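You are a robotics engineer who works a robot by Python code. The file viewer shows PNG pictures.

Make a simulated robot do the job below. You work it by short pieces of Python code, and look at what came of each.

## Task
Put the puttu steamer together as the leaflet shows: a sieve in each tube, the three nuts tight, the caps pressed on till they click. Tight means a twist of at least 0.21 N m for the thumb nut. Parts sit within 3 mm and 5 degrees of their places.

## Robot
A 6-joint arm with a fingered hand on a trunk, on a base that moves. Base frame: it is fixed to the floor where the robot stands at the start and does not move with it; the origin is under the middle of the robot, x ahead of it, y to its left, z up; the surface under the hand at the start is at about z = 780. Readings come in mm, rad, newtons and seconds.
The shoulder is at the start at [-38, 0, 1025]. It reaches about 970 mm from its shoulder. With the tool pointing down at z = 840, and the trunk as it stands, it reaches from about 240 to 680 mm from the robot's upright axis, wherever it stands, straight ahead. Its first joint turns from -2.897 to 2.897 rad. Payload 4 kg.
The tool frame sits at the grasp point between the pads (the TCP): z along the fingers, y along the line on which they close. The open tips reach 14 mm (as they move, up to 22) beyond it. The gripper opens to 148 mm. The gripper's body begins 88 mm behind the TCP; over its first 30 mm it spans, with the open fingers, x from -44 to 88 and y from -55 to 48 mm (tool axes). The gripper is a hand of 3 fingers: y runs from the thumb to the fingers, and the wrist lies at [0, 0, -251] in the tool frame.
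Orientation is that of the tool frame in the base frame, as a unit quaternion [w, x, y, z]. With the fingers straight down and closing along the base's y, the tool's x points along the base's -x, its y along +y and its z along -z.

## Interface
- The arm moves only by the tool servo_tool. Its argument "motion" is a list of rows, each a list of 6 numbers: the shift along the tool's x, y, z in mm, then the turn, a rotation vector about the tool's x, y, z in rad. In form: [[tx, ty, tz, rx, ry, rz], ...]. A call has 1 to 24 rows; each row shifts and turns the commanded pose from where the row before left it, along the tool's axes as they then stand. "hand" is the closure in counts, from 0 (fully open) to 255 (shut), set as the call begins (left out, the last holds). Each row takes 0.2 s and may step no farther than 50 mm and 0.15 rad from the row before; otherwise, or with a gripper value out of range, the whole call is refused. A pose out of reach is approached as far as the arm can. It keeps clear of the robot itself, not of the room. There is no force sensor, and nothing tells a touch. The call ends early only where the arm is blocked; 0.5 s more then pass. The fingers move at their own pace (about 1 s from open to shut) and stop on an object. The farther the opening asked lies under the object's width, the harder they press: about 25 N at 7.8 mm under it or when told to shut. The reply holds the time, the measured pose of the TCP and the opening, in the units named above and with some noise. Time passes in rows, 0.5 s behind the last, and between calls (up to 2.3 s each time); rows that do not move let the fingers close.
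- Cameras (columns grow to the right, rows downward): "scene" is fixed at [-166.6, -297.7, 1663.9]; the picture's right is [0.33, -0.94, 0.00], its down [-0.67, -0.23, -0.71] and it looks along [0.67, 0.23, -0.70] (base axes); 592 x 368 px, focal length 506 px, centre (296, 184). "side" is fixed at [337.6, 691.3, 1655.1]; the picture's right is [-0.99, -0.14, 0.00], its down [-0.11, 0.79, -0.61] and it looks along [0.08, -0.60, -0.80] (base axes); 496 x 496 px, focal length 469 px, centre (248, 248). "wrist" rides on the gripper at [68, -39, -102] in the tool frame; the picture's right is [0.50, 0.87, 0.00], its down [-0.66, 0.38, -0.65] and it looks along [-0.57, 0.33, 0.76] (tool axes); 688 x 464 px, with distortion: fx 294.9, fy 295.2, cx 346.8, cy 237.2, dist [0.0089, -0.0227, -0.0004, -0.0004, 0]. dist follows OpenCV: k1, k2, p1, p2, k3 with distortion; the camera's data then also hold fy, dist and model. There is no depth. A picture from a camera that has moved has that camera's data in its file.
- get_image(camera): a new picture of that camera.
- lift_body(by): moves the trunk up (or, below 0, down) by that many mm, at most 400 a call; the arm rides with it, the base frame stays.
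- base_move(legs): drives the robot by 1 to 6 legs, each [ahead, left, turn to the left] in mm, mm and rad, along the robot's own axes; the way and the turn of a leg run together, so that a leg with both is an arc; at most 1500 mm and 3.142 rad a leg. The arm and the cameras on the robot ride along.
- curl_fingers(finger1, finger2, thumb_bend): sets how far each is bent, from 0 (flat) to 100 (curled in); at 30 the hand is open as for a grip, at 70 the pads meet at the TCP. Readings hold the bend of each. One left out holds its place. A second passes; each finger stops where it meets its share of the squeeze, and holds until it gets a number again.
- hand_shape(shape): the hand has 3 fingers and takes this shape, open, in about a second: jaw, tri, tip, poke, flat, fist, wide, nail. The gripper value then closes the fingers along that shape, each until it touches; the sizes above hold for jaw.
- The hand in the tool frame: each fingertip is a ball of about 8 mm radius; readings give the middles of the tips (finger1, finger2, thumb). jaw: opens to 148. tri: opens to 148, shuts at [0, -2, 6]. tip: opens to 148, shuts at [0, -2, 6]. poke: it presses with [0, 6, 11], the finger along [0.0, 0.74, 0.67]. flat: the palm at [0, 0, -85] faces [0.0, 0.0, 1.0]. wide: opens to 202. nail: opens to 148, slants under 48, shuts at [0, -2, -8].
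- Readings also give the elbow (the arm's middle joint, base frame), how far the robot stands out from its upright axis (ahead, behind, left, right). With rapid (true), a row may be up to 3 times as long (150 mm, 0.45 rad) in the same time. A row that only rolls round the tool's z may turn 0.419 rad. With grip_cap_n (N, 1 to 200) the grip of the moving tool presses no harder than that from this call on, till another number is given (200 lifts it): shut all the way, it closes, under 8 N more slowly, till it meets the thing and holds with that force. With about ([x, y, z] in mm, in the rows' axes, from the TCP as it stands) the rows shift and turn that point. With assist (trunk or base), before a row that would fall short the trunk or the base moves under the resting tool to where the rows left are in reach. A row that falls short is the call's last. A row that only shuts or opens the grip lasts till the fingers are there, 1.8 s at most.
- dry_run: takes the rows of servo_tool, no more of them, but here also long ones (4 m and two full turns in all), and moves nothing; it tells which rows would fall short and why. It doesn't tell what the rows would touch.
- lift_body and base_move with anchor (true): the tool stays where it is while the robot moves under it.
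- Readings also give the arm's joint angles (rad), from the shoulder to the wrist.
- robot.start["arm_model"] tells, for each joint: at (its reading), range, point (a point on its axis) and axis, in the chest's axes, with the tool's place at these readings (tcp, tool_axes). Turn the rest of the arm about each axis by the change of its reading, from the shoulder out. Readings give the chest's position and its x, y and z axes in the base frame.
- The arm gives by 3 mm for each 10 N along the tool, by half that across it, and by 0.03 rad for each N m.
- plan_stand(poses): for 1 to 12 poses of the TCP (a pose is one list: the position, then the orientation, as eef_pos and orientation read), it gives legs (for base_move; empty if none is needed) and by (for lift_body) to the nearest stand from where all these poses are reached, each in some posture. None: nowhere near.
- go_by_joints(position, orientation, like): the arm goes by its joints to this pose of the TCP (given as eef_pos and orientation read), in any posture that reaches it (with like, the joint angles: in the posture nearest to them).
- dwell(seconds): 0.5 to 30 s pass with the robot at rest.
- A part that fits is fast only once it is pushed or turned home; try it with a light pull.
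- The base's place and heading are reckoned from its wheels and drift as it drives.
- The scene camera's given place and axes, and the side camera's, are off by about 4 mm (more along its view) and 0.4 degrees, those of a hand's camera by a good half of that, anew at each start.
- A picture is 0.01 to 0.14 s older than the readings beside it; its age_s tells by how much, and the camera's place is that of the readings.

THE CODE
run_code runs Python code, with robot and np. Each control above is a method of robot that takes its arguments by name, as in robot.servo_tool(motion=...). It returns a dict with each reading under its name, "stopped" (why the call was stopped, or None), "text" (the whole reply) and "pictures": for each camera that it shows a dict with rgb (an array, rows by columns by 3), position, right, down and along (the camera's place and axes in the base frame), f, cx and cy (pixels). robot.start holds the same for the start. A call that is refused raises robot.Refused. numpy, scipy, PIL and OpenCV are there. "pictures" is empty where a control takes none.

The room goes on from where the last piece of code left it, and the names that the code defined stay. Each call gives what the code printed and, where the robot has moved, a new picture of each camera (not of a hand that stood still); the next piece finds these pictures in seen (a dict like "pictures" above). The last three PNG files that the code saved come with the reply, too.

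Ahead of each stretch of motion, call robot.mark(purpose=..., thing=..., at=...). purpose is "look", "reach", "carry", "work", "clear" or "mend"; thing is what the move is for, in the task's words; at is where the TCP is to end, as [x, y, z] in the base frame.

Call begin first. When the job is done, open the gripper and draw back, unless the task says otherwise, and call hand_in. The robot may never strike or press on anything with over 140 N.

Request:
begin()

```text
The code runs in /workdir/runs/start0.
time: 0.0
eef_pos: [338.9, 73.9, 1100.6]
orientation: [0.0, -0.001, 1.0, 0.0]
grip_width: 148.0
shape: jaw
bend: [30.0, 30.0, 30.0]
fingertips: [[71.0, 41.1, 5.5], [-70.5, 40.9, 6.4], [-0.3, -81.9, 5.5]]
joint angles: [-0.236, -0.183, 0.0, 1.82, -0.045, 1.321, -1.328]
elbow: [3.3, -7.9, 1398.4]
trunk travel left (down, up): [-175.0, 142.0]
robot x, y, heading: [-0.3, -0.5, 0.003]
stands out: [420.0, 313.0, 353.0, 260.0]
chest position: [-67.3, 0.2, 1030.0]
chest axes: [[0.9823, 0.0, -0.1875], [0.0, 1.0, 0.0], [0.1875, 0.0, 0.9823]]
at 0 s; pictures: scene, wrist, side
```

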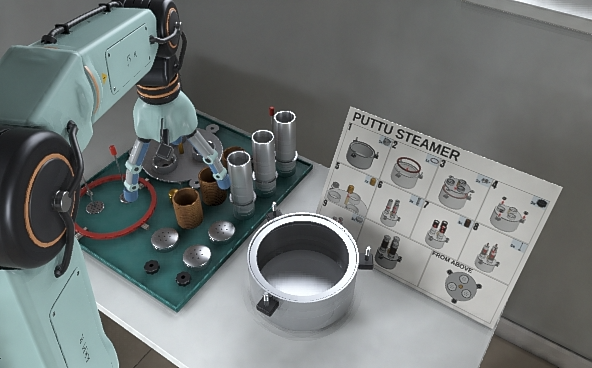

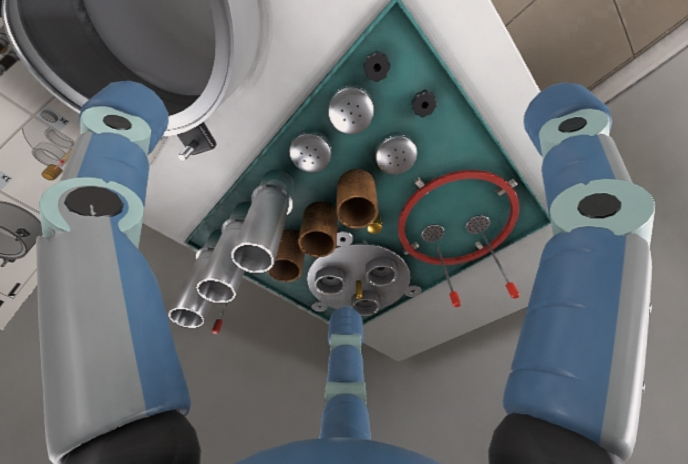

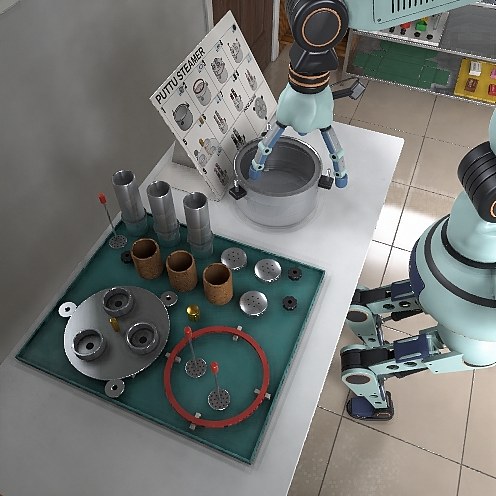

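```python
import numpy as np, cv2
from PIL import Image
print(robot.start.keys())
print(robot.start['arm_model'])
P=robot.start['pictures']
for k,v in P.items():
    print(k,{a:(b if a!='rgb' else b.shape) for a,b in v.items()})
def crop(img,box,s,name):
    x0,y0,x1,y1=box
    im=Image.fromarray(img[y0:y1,x0:x1].astype(np.uint8)).resize((int((x1-x0)*s),int((y1-y0)*s)),Image.LANCZOS)
    im.save(name)
crop(P['scene']['rgb'],(310,95,575,335),5,'a.png')
crop(P['side']['rgb'],(0,160,340,480),4,'b.png')
crop(P['scene']['rgb'],(60,90,390,340),4,'c.png')
```

```text
dict_keys(['stopped', 'text', 'time', 'eef_pos', 'orientation', 'grip_width', 'shape', 'bend', 'fingertips', 'joint angles', 'elbow', 'trunk travel left (down, up)', 'robot x, y, heading', 'stands out', 'chest position', 'chest axes', 'pictures', 'arm_model'])
{'at': [-0.23492, -0.18274, 0.0, 1.81951, -0.04503, 1.32121, -1.32889], 'range': [[-2.86234, 2.86234], [-1.46608, 2.05949], [0.0, 0.0], [0.03491, 2.56563], [-2.86234, 2.86234], [-2.00713, 2.00713], [-3.00197, 3.00197]], 'point': [[30.0, 0.0, -167.5], [30.0, 0.0, 0.0], [10.2, -4.7, 110.5], [0.2, -7.1, 375.1], [110.0, 19.1, 405.7], [338.0, 73.7, 390.2], [351.2, 73.7, 321.5]], 'axis': [[0.0, 0.0, -1.0], [-0.2327, 0.9725, 0.0], [0.0, 0.0, 0.0], [-0.2327, 0.9725, 0.0], [0.9704, 0.2322, -0.066], [-0.2354, 0.9709, -0.0449], [0.1877, 0.0001, -0.9822]], 'slides': [False, False, False, False, False, False, False], 'tcp': [385.1, 73.7, 144.0], 'tool_axes': [[-0.9822, -0.0002, -0.1877], [-0.0002, 1.0, 0.0001], [0.1877, 0.0001, -0.9822]]}
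scene {'position': array([-166.6, -297.7, 1663.9]), 'right': array([ 0.3292, -0.9443,  0.    ]), 'down': array([-0.6656, -0.232 , -0.7093]), 'along': array([ 0.6698,  0.2335, -0.7049]), 'f': 505.5, 'cx': 296.0, 'cy': 184.0, 'age_s': 0.029, 'rgb': (368, 592, 3)}
wrist {'position': array([ 270.4,   35.1, 1202. ]), 'right': array([-4.998e-01,  8.661e-01, -8.000e-04]), 'down': array([0.6547, 0.3784, 0.6544]), 'along': array([ 0.567 ,  0.3266, -0.7561]), 'f': 294.9, 'cx': 346.8, 'cy': 237.2, 'fy': 295.2, 'dist': array([ 0.0089, -0.0227, -0.0004, -0.0004,  0.    ]), 'model': 'radial', 'age_s': 0.049, 'rgb': (464, 688, 3)}
side {'position': array([ 337.6,  691.3, 1655.1]), 'right': array([-0.9902, -0.1398,  0.    ]), 'down': array([-0.1113,  0.7883, -0.6052]), 'along': array([ 0.0846, -0.5992, -0.7961]), 'f': 468.6, 'cx': 248.0, 'cy': 248.0, 'age_s': 0.017, 'rgb': (496, 496, 3)}
at 0 s; pictures: a.png, b.png, c.png
```

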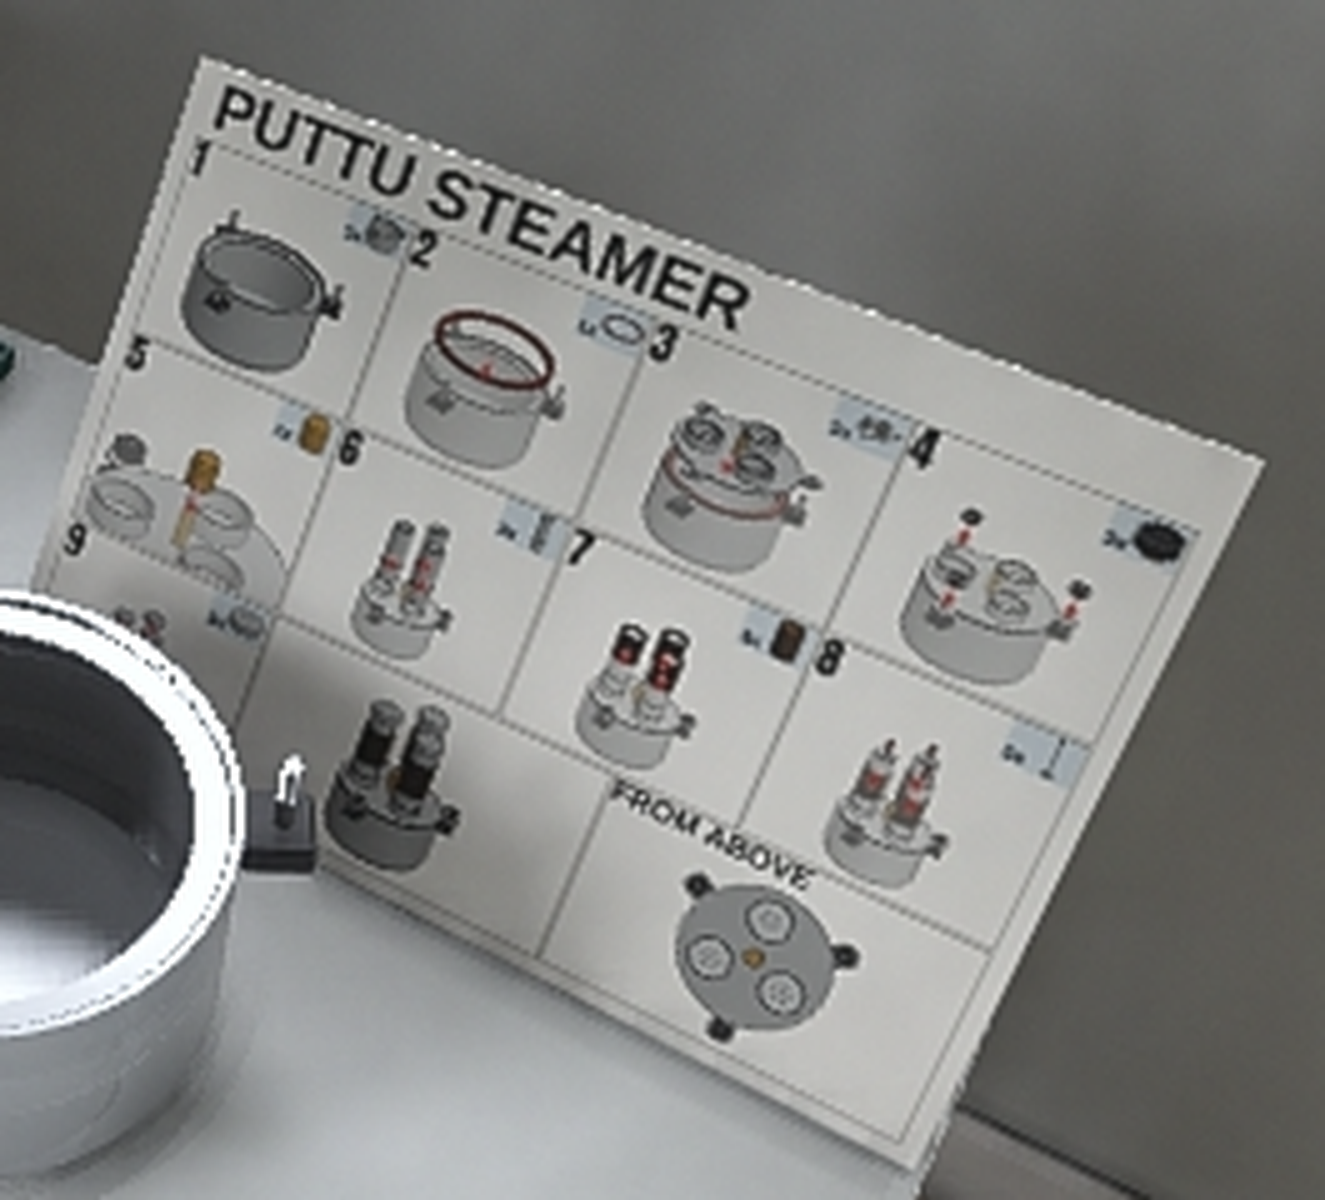

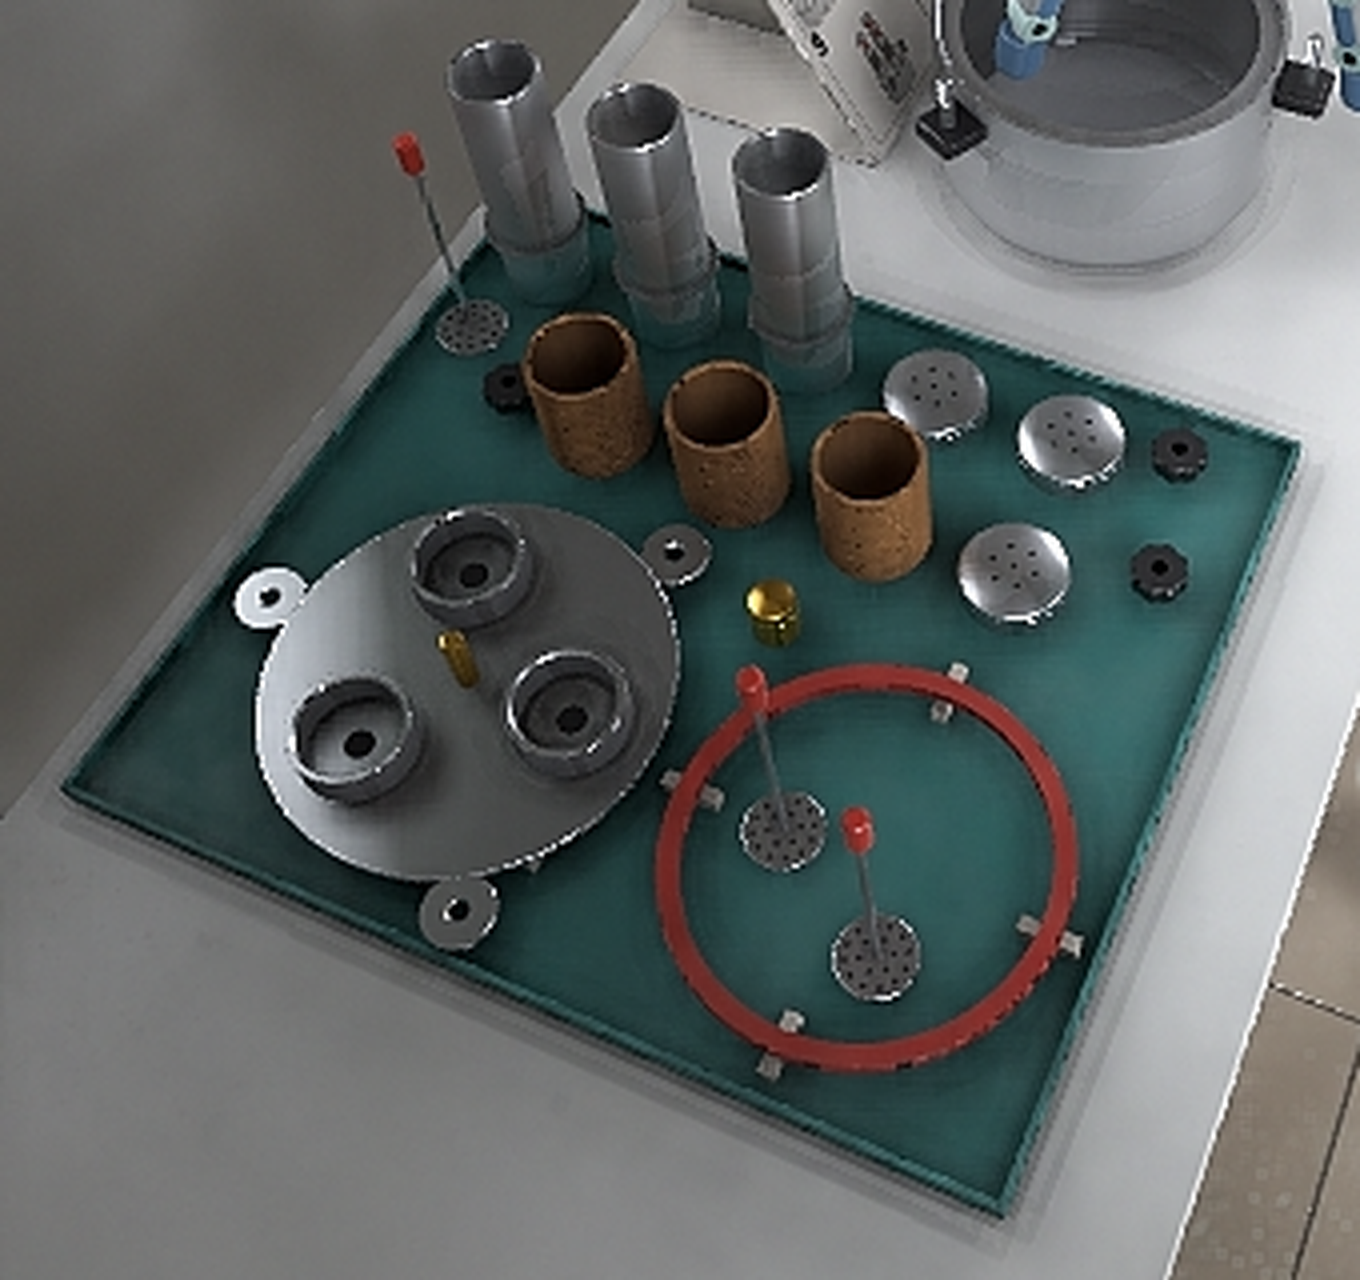

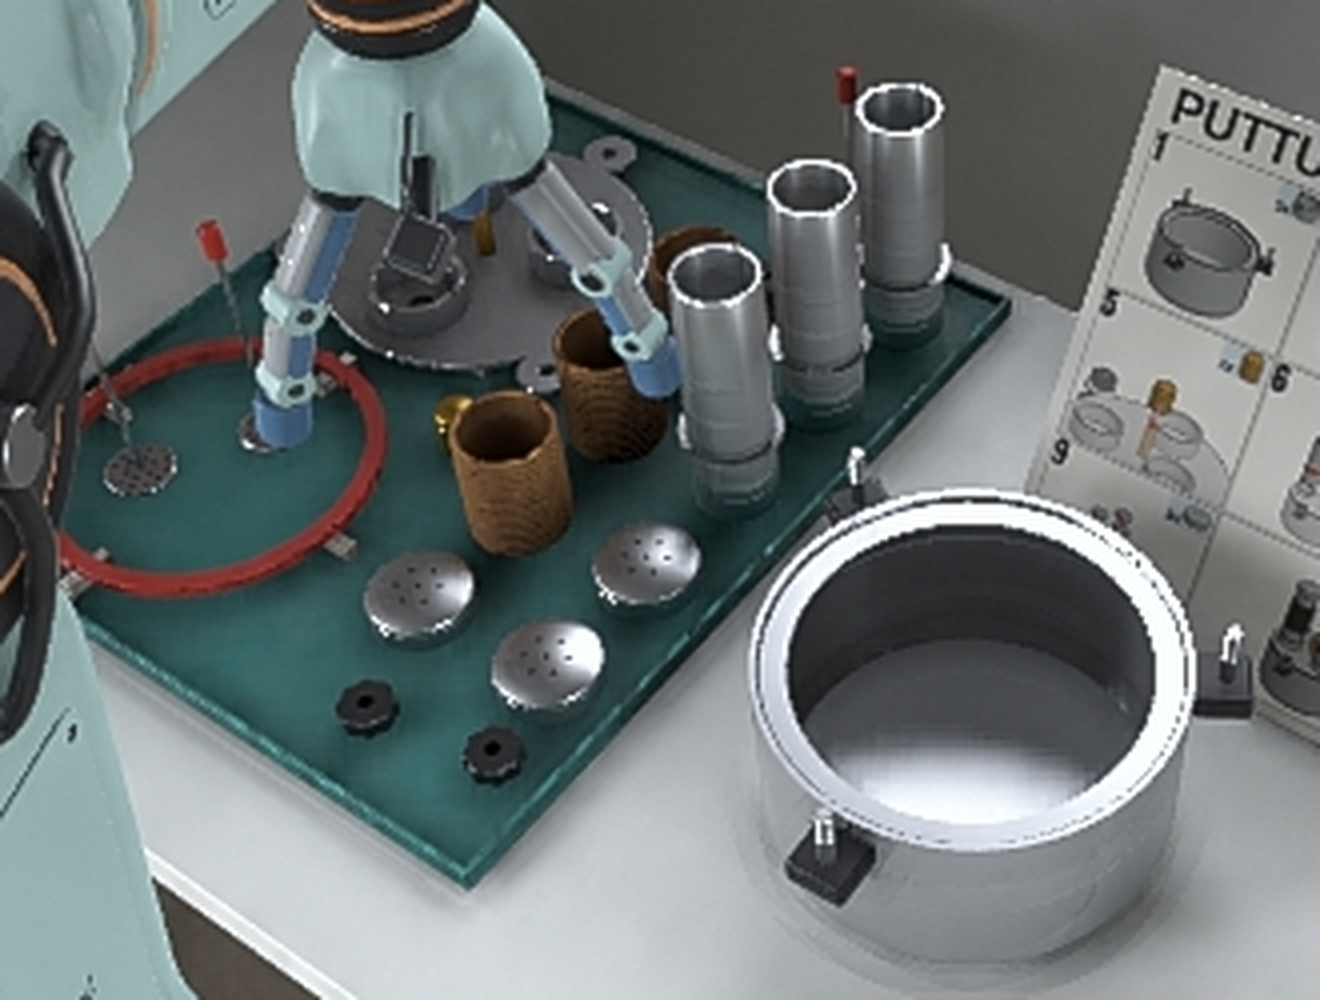

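```python
def grab(cam,n=6):
    ims=[];r=None;pos=[];ax=[]
    for i in range(n):
        r=robot.get_image(camera=cam)
        p=r['pictures'][cam]
        ims.append(p['rgb'].astype(np.float32))
        pos.append(p['position']);ax.append([p['right'],p['down'],p['along']])
    q=dict(p); q['rgb']=np.mean(ims,0)
    q['position']=np.mean(pos,0); a=np.mean(ax,0); q['right'],q['down'],q['along']=a
    q['r']=r
    return q
S0=grab('scene',12);D0=grab('side',12);W0=grab('wrist',12)
print(W0['r']['time'], W0['r']['text'])
def crop(img,box,s,name,gamma=1.0):
    if isinstance(img,dict): img=img['rgb']
    x0,y0,x1,y1=box
    a=np.clip(img[y0:y1,x0:x1].astype(np.float32)/255,0,1)**gamma*255
    a=cv2.resize(a,None,fx=s,fy=s,interpolation=cv2.INTER_CUBIC)
    Image.fromarray(np.clip(a,0,255).astype(np.uint8)).save(name)
crop(S0,(310,95,575,335),5,'a.png')
crop(W0,(150,0,560,350),3.5,'b.png',0.8)
crop(D0,(140,0,350,240),5,'c.png')
```

```text
Traceback (most recent call last):
  File "code2", line 14, in <module>
    print(W0['r']['time'], W0['r']['text'])
          ~~~~~~~^^^^^^^^
KeyError: 'time'
at 0 s; pictures: none, as the robot has not moved
```

```python
print(W0['r'].keys(), W0['r']['text'])
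def crop(img,box,s,name,gamma=1.0):
    if isinstance(img,dict): img=img['rgb']
    x0,y0,x1,y1=box
    a=np.clip(img[y0:y1,x0:x1].astype(np.float32)/255,0,1)**gamma*255
    a=cv2.resize(a,None,fx=s,fy=s,interpolation=cv2.INTER_CUBIC)
    Image.fromarray(np.clip(a,0,255).astype(np.uint8)).save(name)
crop(S0,(310,95,575,335),5,'a.png')
crop(W0,(150,0,560,350),3.5,'b.png',0.8)
crop(D0,(140,0,350,240),5,'c.png')
print(W0['position'],W0['right'],W0['down'],W0['along'])
```

```text
dict_keys(['stopped', 'text', 'taken', 'pictures']) taken
[ 270.4   35.1 1202. ] [-4.998e-01  8.661e-01 -8.000e-04] [0.6547 0.3784 0.6544] [ 0.567   0.3266 -0.7561]
at 0 s; pictures: a.png, b.png, c.png
```

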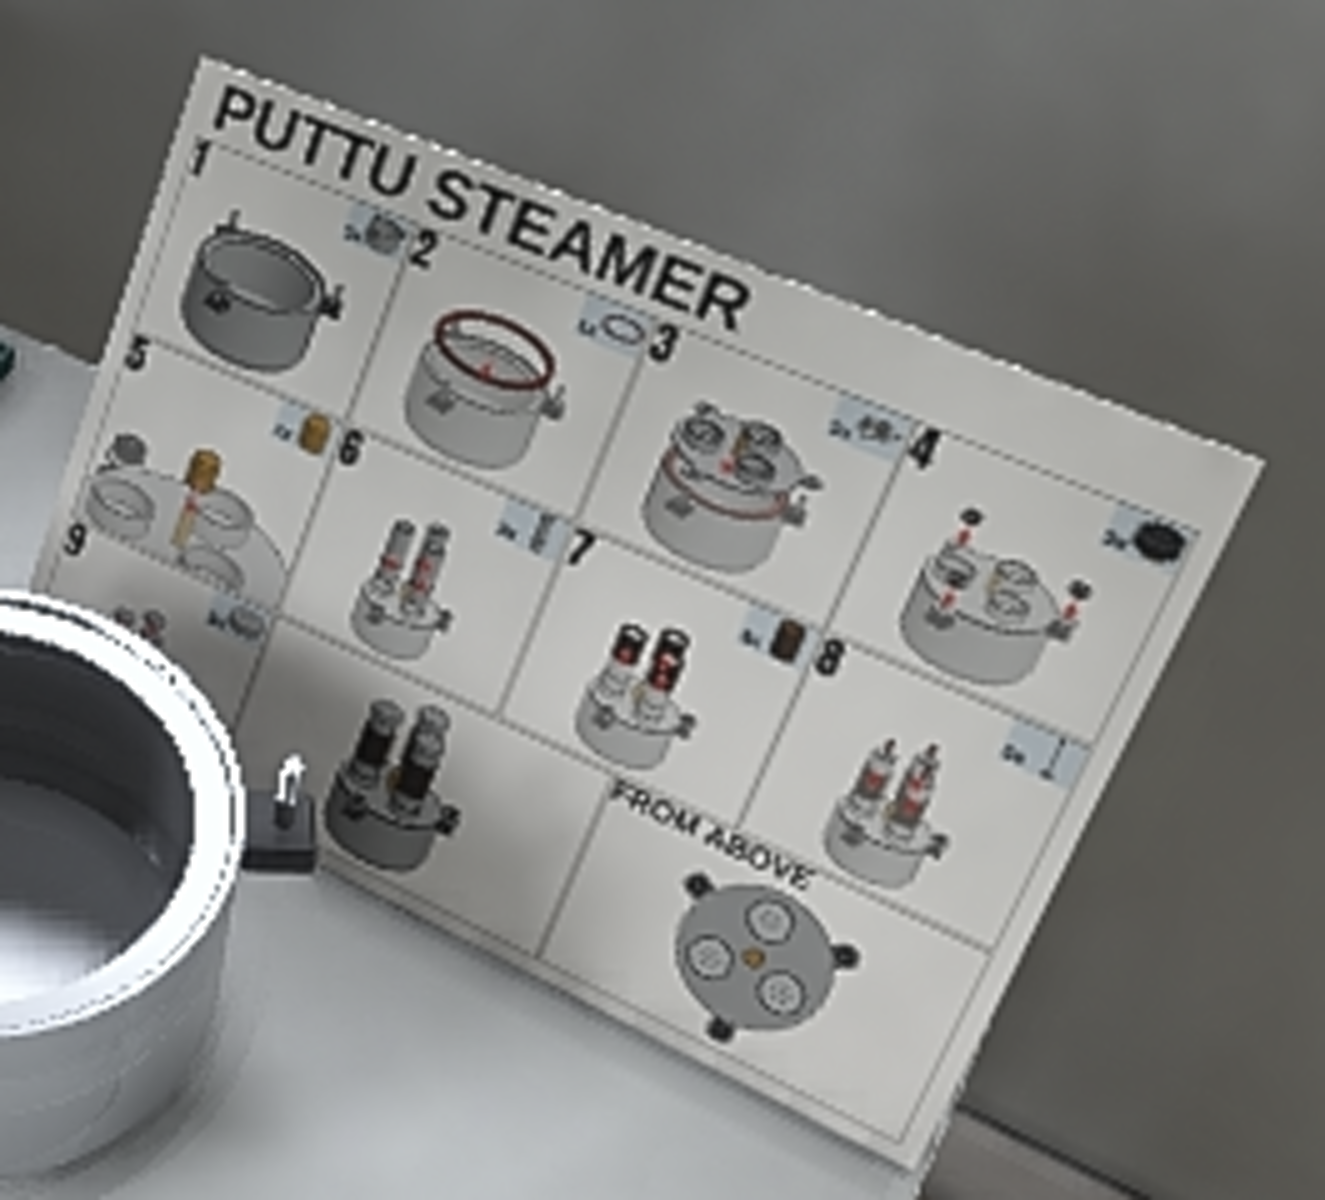

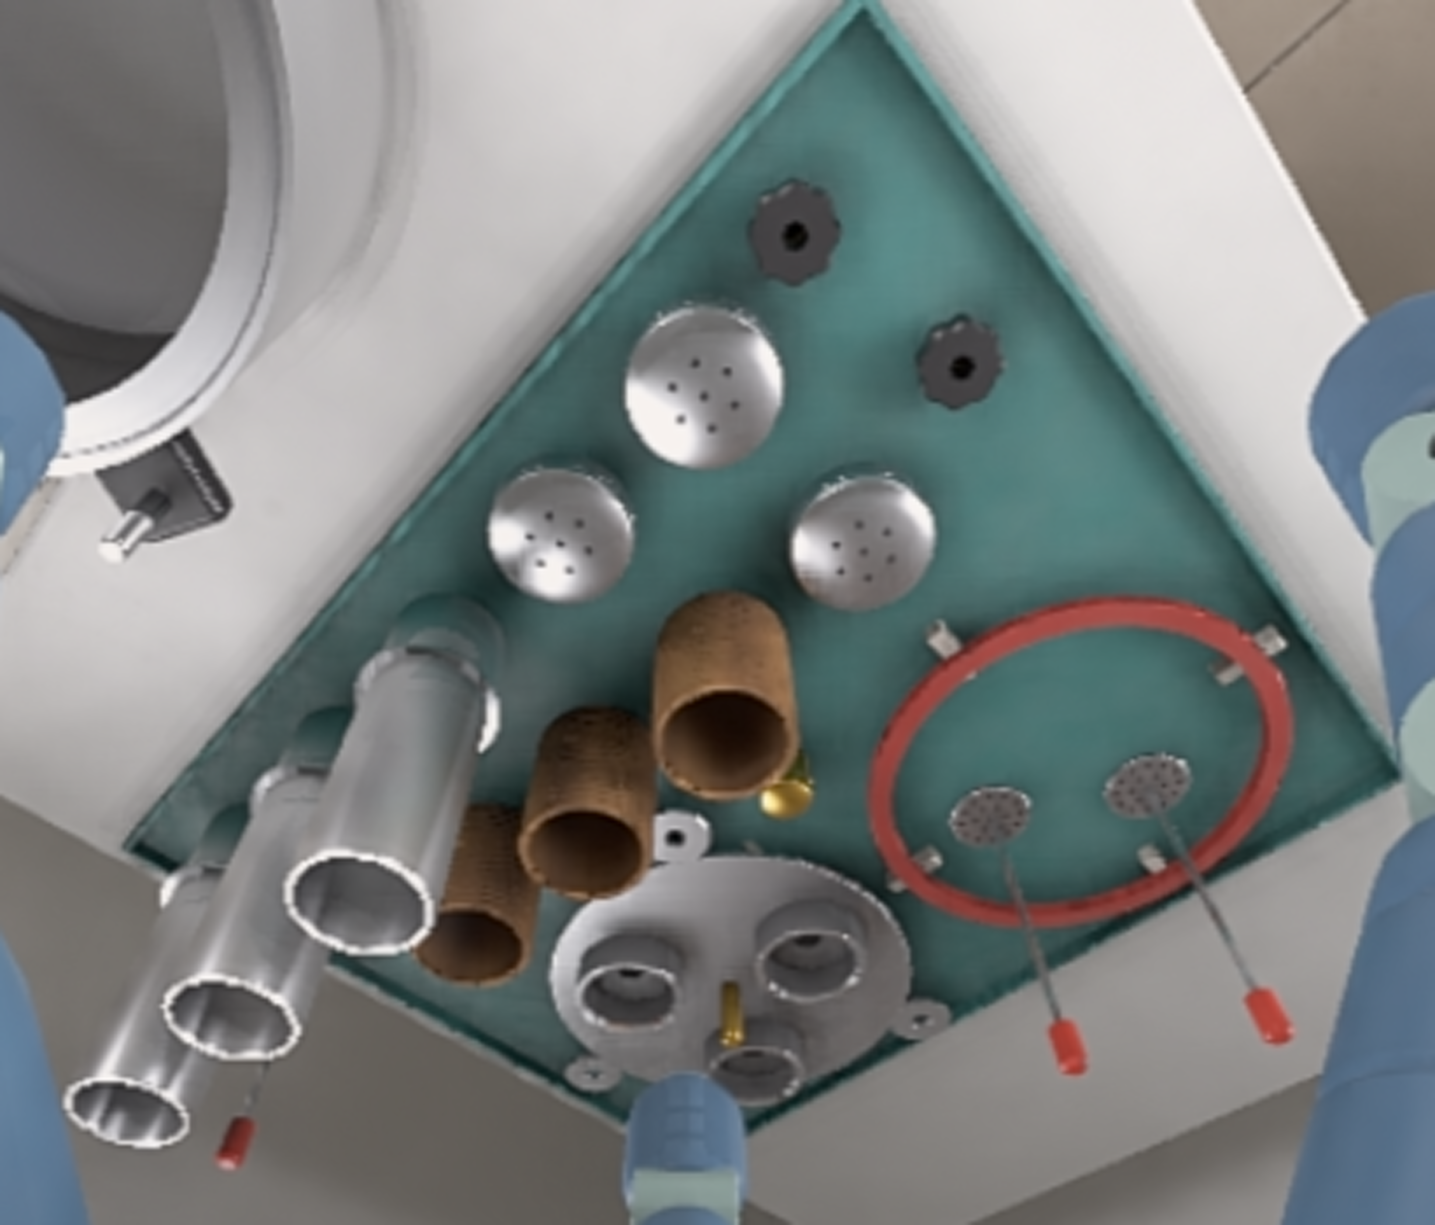

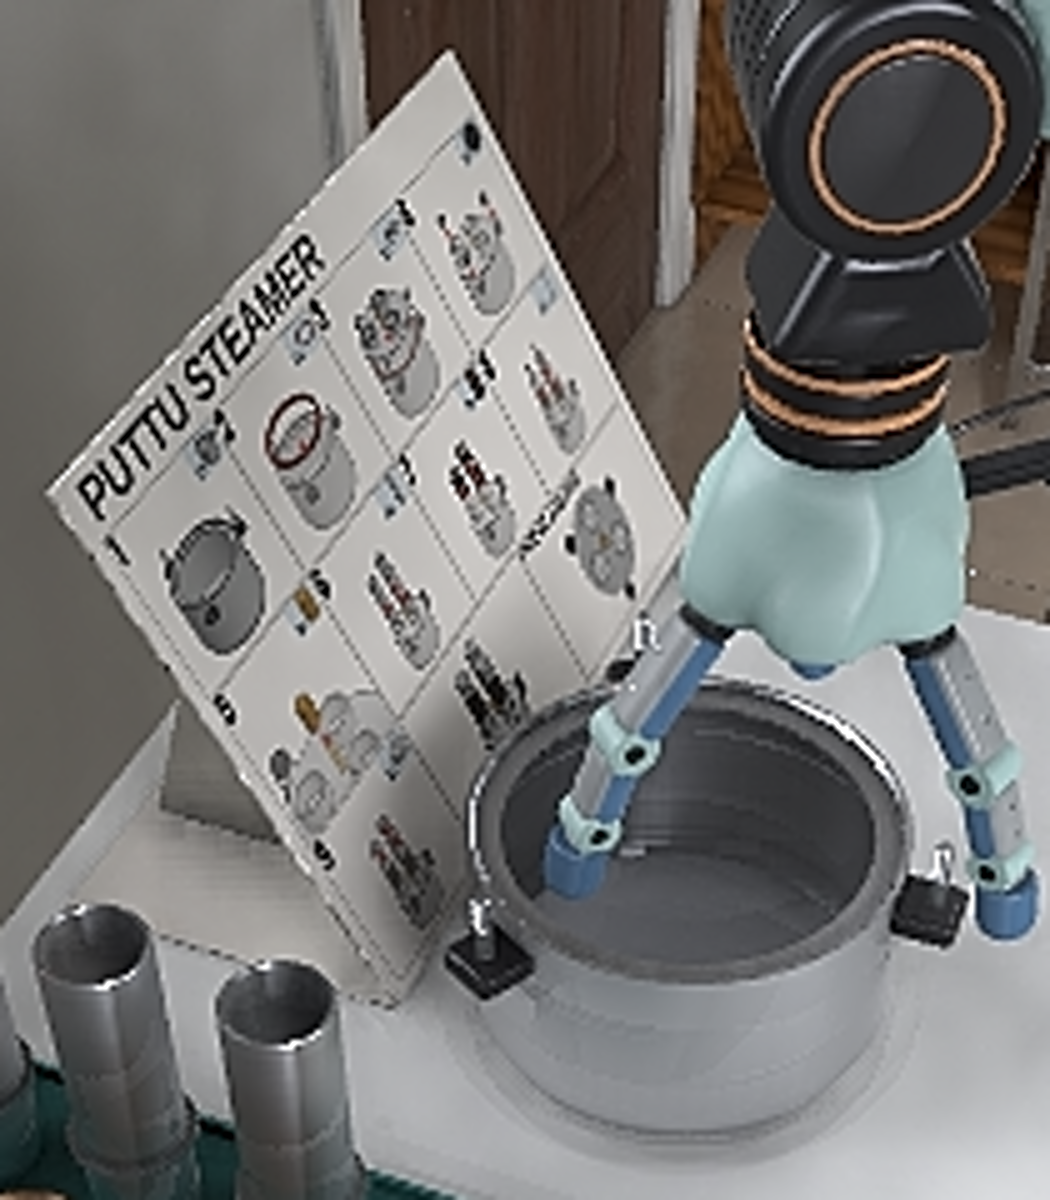

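```python
from scipy.spatial.transform import Rotation as Rot
from scipy.optimize import least_squares
np.set_printoptions(precision=2,suppress=True,linewidth=160)
def camR(c):
    R=np.array([c['right'],c['down'],c['along']],float)
    u,s,vt=np.linalg.svd(R); return u@vt
def proj(c,X):
    X=np.atleast_2d(np.array(X,float))
    Y=(X-c['position'])@camR(c).T
    x=Y[:,0]/Y[:,2];y=Y[:,1]/Y[:,2]
    if 'dist' in c:
        k1,k2,p1,p2,k3=c['dist'];r2=x*x+y*y
        f=1+k1*r2+k2*r2*r2+k3*r2**3
        x,y=x*f+2*p1*x*y+p2*(r2+2*x*x), y*f+p1*(r2+2*y*y)+2*p2*x*y
    return np.stack([c['f']*x+c['cx']+PO,c.get('fy',c['f'])*y+c['cy']+PO],1)
PO=-0.5
def ray(c,uv):
    x=(uv[0]-c['cx']-PO)/c['f'];y=(uv[1]-c['cy']-PO)/c.get('fy',c['f'])
    if 'dist' in c:
        k1,k2,p1,p2,k3=c['dist'];x0,y0=x,y
        for i in range(20):
            r2=x*x+y*y;f=1+k1*r2+k2*r2*r2+k3*r2**3
            x,y=(x0-2*p1*x*y-p2*(r2+2*x*x))/f,(y0-p1*(r2+2*y*y)-2*p2*x*y)/f
    d=np.array([x,y,1])@camR(c);return d/np.linalg.norm(d)
def onz(c,uv,z):
    d=ray(c,uv);return c['position']+d*(z-c['position'][2])/d[2]
def tri(obs):
    A=np.zeros((3,3));b=np.zeros(3)
    for c,uv in obs:
        d=ray(c,uv);M=np.eye(3)-np.outer(d,d);A+=M;b+=M@c['position']
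    X=np.linalg.solve(A,b)
    r=least_squares(lambda X:np.concatenate([proj(c,X)[0]-uv for c,uv in obs]),X)
    return r.x,r.fun
def un(box,s): return lambda u,v:np.array([box[0]+(u+.5)/s-.5,box[1]+(v+.5)/s-.5])
s_=un((60,90),4);d_=un((0,160),4);w_=un((150,0),3.5);d2=un((140,0),5)
OBS={
'nutA':[(S0,s_(493,748)),(D0,d_(1179,449)),(W0,w_(795,235))],
'nutB':[(S0,s_(366,702)),(D0,d_(1159,568)),(W0,w_(962,368))],
'cap1':[(S0,s_(547,657)),(D0,d_(1071,433)),(W0,w_(704,396))],
'cap2':[(S0,s_(646,557)),(D0,d_(935,386)),(W0,w_(560,544))],
'cap3':[(S0,s_(419,587)),(D0,d_(1014,565)),(W0,w_(864,551))],
'tube1':[(S0,s_(714,273)),(D0,d_(782,162)),(W0,w_(360,902))],
'tube2':[(S0,s_(812,186)),(D0,d_(635,116)),(W0,w_(232,1018))],
'tube3':[(S0,s_(899,108)),(D0,d_(495,70)),(W0,w_(127,1110))],
'sl1':[(S0,s_(503,427)),(D0,d_(869,456)),(W0,w_(725,743))],
'sl2':[(D0,d_(722,403)),(W0,w_(587,852))],
'sl3':[(D0,d_(581,354)),(W0,w_(472,945))],
'lug1':[(S0,s_(541,374)),(D0,d_(674,553)),(W0,w_(676,837))],
'lug2':[(S0,s_(610,154)),(D0,d_(269,596)),(W0,w_(592,1075))],
'lug3':[(D0,d_(458,909)),(W0,w_(921,1019))],
'stud1':[(S0,s_(856,453)),(D0,d2(481,905)),(W0,w_(113,550))],
'stud2':[(S0,s_(824,815)),(D0,d2(944,851))],
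'stud3':[(S0,s_(1234,628)),(D0,d2(646,622))],
'knob1':[(S0,s_(208,227)),(D0,d_(751,677)),(W0,w_(1072,1063))],
'knob2':[(D0,d_(856,819)),(W0,w_(1278,1032))],
'knob3':[(S0,s_(846,72)),(D0,d_(404,141)),(W0,w_(230,1160))],
'disc1':[(D0,d_(783,830)),(W0,w_(991,815))],
'disc2':[(S0,s_(140,470)),(D0,d_(877,957)),(W0,w_(1148,785))],
'weight':[(D0,d_(771,600)),(W0,w_(787,798))],
'vent':[(D0,d_(451,639)),(W0,w_(733,1039))],
'sock1':[(D0,d_(566,706)),(W0,w_(810,962))],
'sock2':[(D0,d_(470,559)),(W0,w_(629,996))],
'sock3':[(D0,d_(354,730)),(W0,w_(755,1077))],
'tc1':[(S0,s_(469,880)),(D0,d_(1298,443)),(W0,w_(862,2))],
'tc2':[(S0,s_(1008,296)),(W0,w_(125,848))],
'tc3':[(D0,d_(1003,1212)),(W0,w_(1398,775))],
}
for k,o in OBS.items():
    X,r=tri(o);print(k,X,r)
```

```text
nutA [317.62 105.86 810.9 ] [ 2.75  0.61 -0.24 -0.69  1.9   0.43]
nutB [322.71 182.41 809.16] [ 2.63  0.43 -0.69 -0.2   1.89  0.18]
cap1 [376.85 105.63 813.64] [ 2.59  0.27 -0.2  -0.62  1.89  0.24]
cap2 [454.69  85.02 815.08] [ 2.54  0.31  0.1  -0.8   1.95  0.38]
cap3 [396.96 192.97 812.5 ] [ 2.54  0.33 -0.39 -0.24  1.9   0.23]
tube1 [531.09  63.85 962.6 ] [ 3.38  1.06  0.8  -0.83  1.97  1.07]
tube2 [612.71  42.68 962.52] [ 2.95  1.16  0.72 -0.86  1.88  1.15]
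tube3 [693.12  21.06 962.75] [ 3.18  1.13  0.96 -0.62  2.    1.42]
sl1 [473.54 172.32 867.88] [ 2.97  0.68 -0.01 -0.37  2.07  0.64]
sl2 [556.07 148.67 865.  ] [-0.3  -0.31  0.24 -0.21]
sl3 [637.15 127.74 865.  ] [-0.26 -0.36  0.26 -0.23]
lug1 [573.37 207.66 806.3 ] [ 3.68 -0.24  0.52  0.11  2.58  0.55]
lug2 [775.71 261.64 806.63] [ 2.71  0.27  0.07 -0.25  2.43  0.57]
lug3 [629.93 406.72 801.87] [-0.41 -0.33  0.44 -0.41]
stud1 [463.84 -37.98 931.71] [ 2.79  0.6   1.15 -2.3   1.83  0.58]
stud2 [266.03 -93.8  929.92] [ 0.24 -0.25  0.35  0.3 ]
stud3 [ 417.08 -233.92  932.11] [-0.28  0.37 -0.42 -0.44]
knob1 [489.24 343.63 949.14] [ 3.62  0.89 -0.64  0.17  2.4   0.43]
knob2 [435.04 397.54 947.6 ] [-0.86 -0.44  0.58 -0.56]
knob3 [730.2   67.83 951.32] [ 3.13  0.88  0.74 -0.32  2.04  1.32]
disc1 [489.81 343.44 791.56] [-0.51 -0.29  0.39 -0.37]
disc2 [433.13 400.11 794.23] [ 2.78  0.32 -0.47  0.23  2.09  0.14]
weight [517.26 232.81 816.46] [-0.56 -0.42  0.42 -0.39]
vent [661.4  289.93 841.52] [-0.25 -0.27  0.27 -0.24]
sock1 [604.09 306.28 820.06] [-0.84 -0.74  0.81 -0.74]
sock2 [675.9  232.6  822.38] [-0.95 -1.11  1.05 -0.92]
sock3 [701.72 333.83 823.68] [-1.1  -1.19  1.33 -1.18]
tc1 [255.22  88.96 799.4 ] [ 2.18 -1.21 -1.58  0.75  1.41 -0.95]
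tc2 [705.26 -35.29 823.92] [-0.1   1.33 -0.19  0.91]
tc3 [363.76 499.89 794.17] [-2.37 -0.65  1.58 -1.59]
at 0 s; pictures: none, as the robot has not moved
```

```python
def adj(c,p):
    q=dict(c);R=camR(c)
    q['position']=c['position']+p[:3]@R
    R2=Rot.from_rotvec(p[3:6]).as_matrix().T@R
    q['right'],q['down'],q['along']=R2
    return q
S0['name']='scene';D0['name']='side';W0['name']='wrist'
def ba(OBS,skip=()):
    keys=[k for k in OBS if k not in skip]
    X0=np.array([tri(OBS[k])[0] for k in keys])
    idx={'scene':0,'side':1,'wrist':2}
    sig=np.array([[3,3,6,.005,.005,.005]]*2+[[1.6,1.6,3,.003,.003,.003]])
    def f(v):
        p=v[:18].reshape(3,6)*sig;X=v[18:].reshape(-1,3);r=[v[:18]]
        cache={}
        for k,x in zip(keys,X):
            for c,uv in OBS[k]:
                if id(c) not in cache: cache[id(c)]=adj(c,p[idx[c['name']]])
                r.append((proj(cache[id(c)],x)[0]-uv)/0.4)
        return np.concatenate(r)
    r=least_squares(f,np.r_[np.zeros(18),X0.ravel()],loss='soft_l1',f_scale=2)
    p=r.x[:18].reshape(3,6)*sig
    return p,dict(zip(keys,r.x[18:].reshape(-1,3))),r.fun
CP,PT,res=ba(OBS,skip=('tc1','tc2','tc3','sock1','sock2','sock3'))
print(CP[:,:3],np.degrees(CP[:,3:]),np.std(res[18:])*.4)
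S=adj(S0,CP[0]);D=adj(D0,CP[1]);W=adj(W0,CP[2])
for k,o in OBS.items():
    X,r=tri([({'scene':S,'side':D,'wrist':W}[c['name']],uv) for c,uv in o]);print(k,X,r)
crop(S0,(235,195,385,340),8,'a.png')
crop(D0,(155,310,285,440),9,'b.png',0.8)
crop(D0,(50,275,185,405),9,'c.png',0.8)
```

```text
[[ 2.6   1.42  0.26]
 [-0.96  0.28  3.62]
 [ 0.82  0.48 -1.05]] [[-0.06  0.29  0.35]
 [ 0.17  0.03 -0.04]
 [-0.03  0.06 -0.1 ]] 0.2062548218309652
nutA [317.91 104.42 811.5 ] [-0.04  0.12  0.05 -0.06 -0.02  0.08]
nutB [322.77 180.36 811.05] [-0.24 -0.06 -0.23 -0.06 -0.06 -0.15]
cap1 [377.38 104.11 813.65] [-0.16 -0.23 -0.11  0.1  -0.09 -0.19]
cap2 [455.74  83.38 814.16] [-0.11 -0.24 -0.12  0.05 -0.04 -0.21]
cap3 [397.11 190.84 813.78] [-0.32 -0.12 -0.12 -0.02 -0.16 -0.17]
tube1 [532.87  62.8  961.43] [0.18 0.18 0.15 0.11 0.02 0.2 ]
tube2 [614.88  41.26 961.19] [-0.15  0.18 -0.09 -0.04 -0.07  0.03]
tube3 [695.55  19.27 961.33] [0.14 0.07 0.07 0.06 0.04 0.11]
sl1 [473.91 170.47 868.39] [-0.08  0.14  0.04  0.01 -0.08  0.11]
sl2 [554.53 148.91 868.27] [ 0.16  0.17 -0.13  0.12]
sl3 [635.24 128.23 868.34] [ 0.09  0.12 -0.09  0.08]
lug1 [573.86 205.11 806.61] [ 0.91 -0.71  0.41  0.35  0.42 -0.11]
lug2 [776.31 258.33 806.41] [-0.06 -0.13 -0.19 -0.25  0.22 -0.33]
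lug3 [627.59 405.19 806.19] [ 0.02  0.02 -0.02  0.02]
stud1 [467.23 -39.81 927.61] [ 0.52 -0.04 -0.02 -0.68  0.47 -0.07]
stud2 [267.08 -99.53 927.76] [ 0.2  -0.21  0.3   0.25]
stud3 [ 418.12 -241.01  928.98] [-0.19  0.26 -0.29 -0.31]
knob1 [488.9  340.92 950.79] [ 0.    0.55 -0.23 -0.15  0.12  0.2 ]
knob2 [433.85 396.29 950.47] [-0. -0.  0. -0.]
knob3 [731.96  65.83 950.33] [ 0.03 -0.04  0.08  0.17 -0.08  0.06]
disc1 [488.34 342.15 795.74] [ 0.1   0.06 -0.07  0.07]
disc2 [433.12 396.55 796.52] [-0.2   0.19 -0.16 -0.13 -0.01  0.02]
weight [515.74 232.37 820.28] [-0.02 -0.01  0.01 -0.01]
vent [659.05 289.38 845.34] [ 0.13  0.14 -0.14  0.13]
sock1 [602.05 305.5  824.02] [-0.39 -0.35  0.38 -0.35]
sock2 [673.5  232.41 826.33] [-0.6  -0.7   0.66 -0.57]
sock3 [699.01 332.98 827.8 ] [-0.75 -0.81  0.91 -0.8 ]
tc1 [255.41  87.66 800.34] [-0.57 -1.7  -1.15  1.38 -0.4  -1.25]
tc2 [729.21 -38.09 802.82] [-0.04  0.47 -0.07  0.33]
tc3 [362.94 497.22 798.51] [-1.5  -0.41  1.01 -1.  ]
at 0 s; pictures: a.png, b.png, c.png
```

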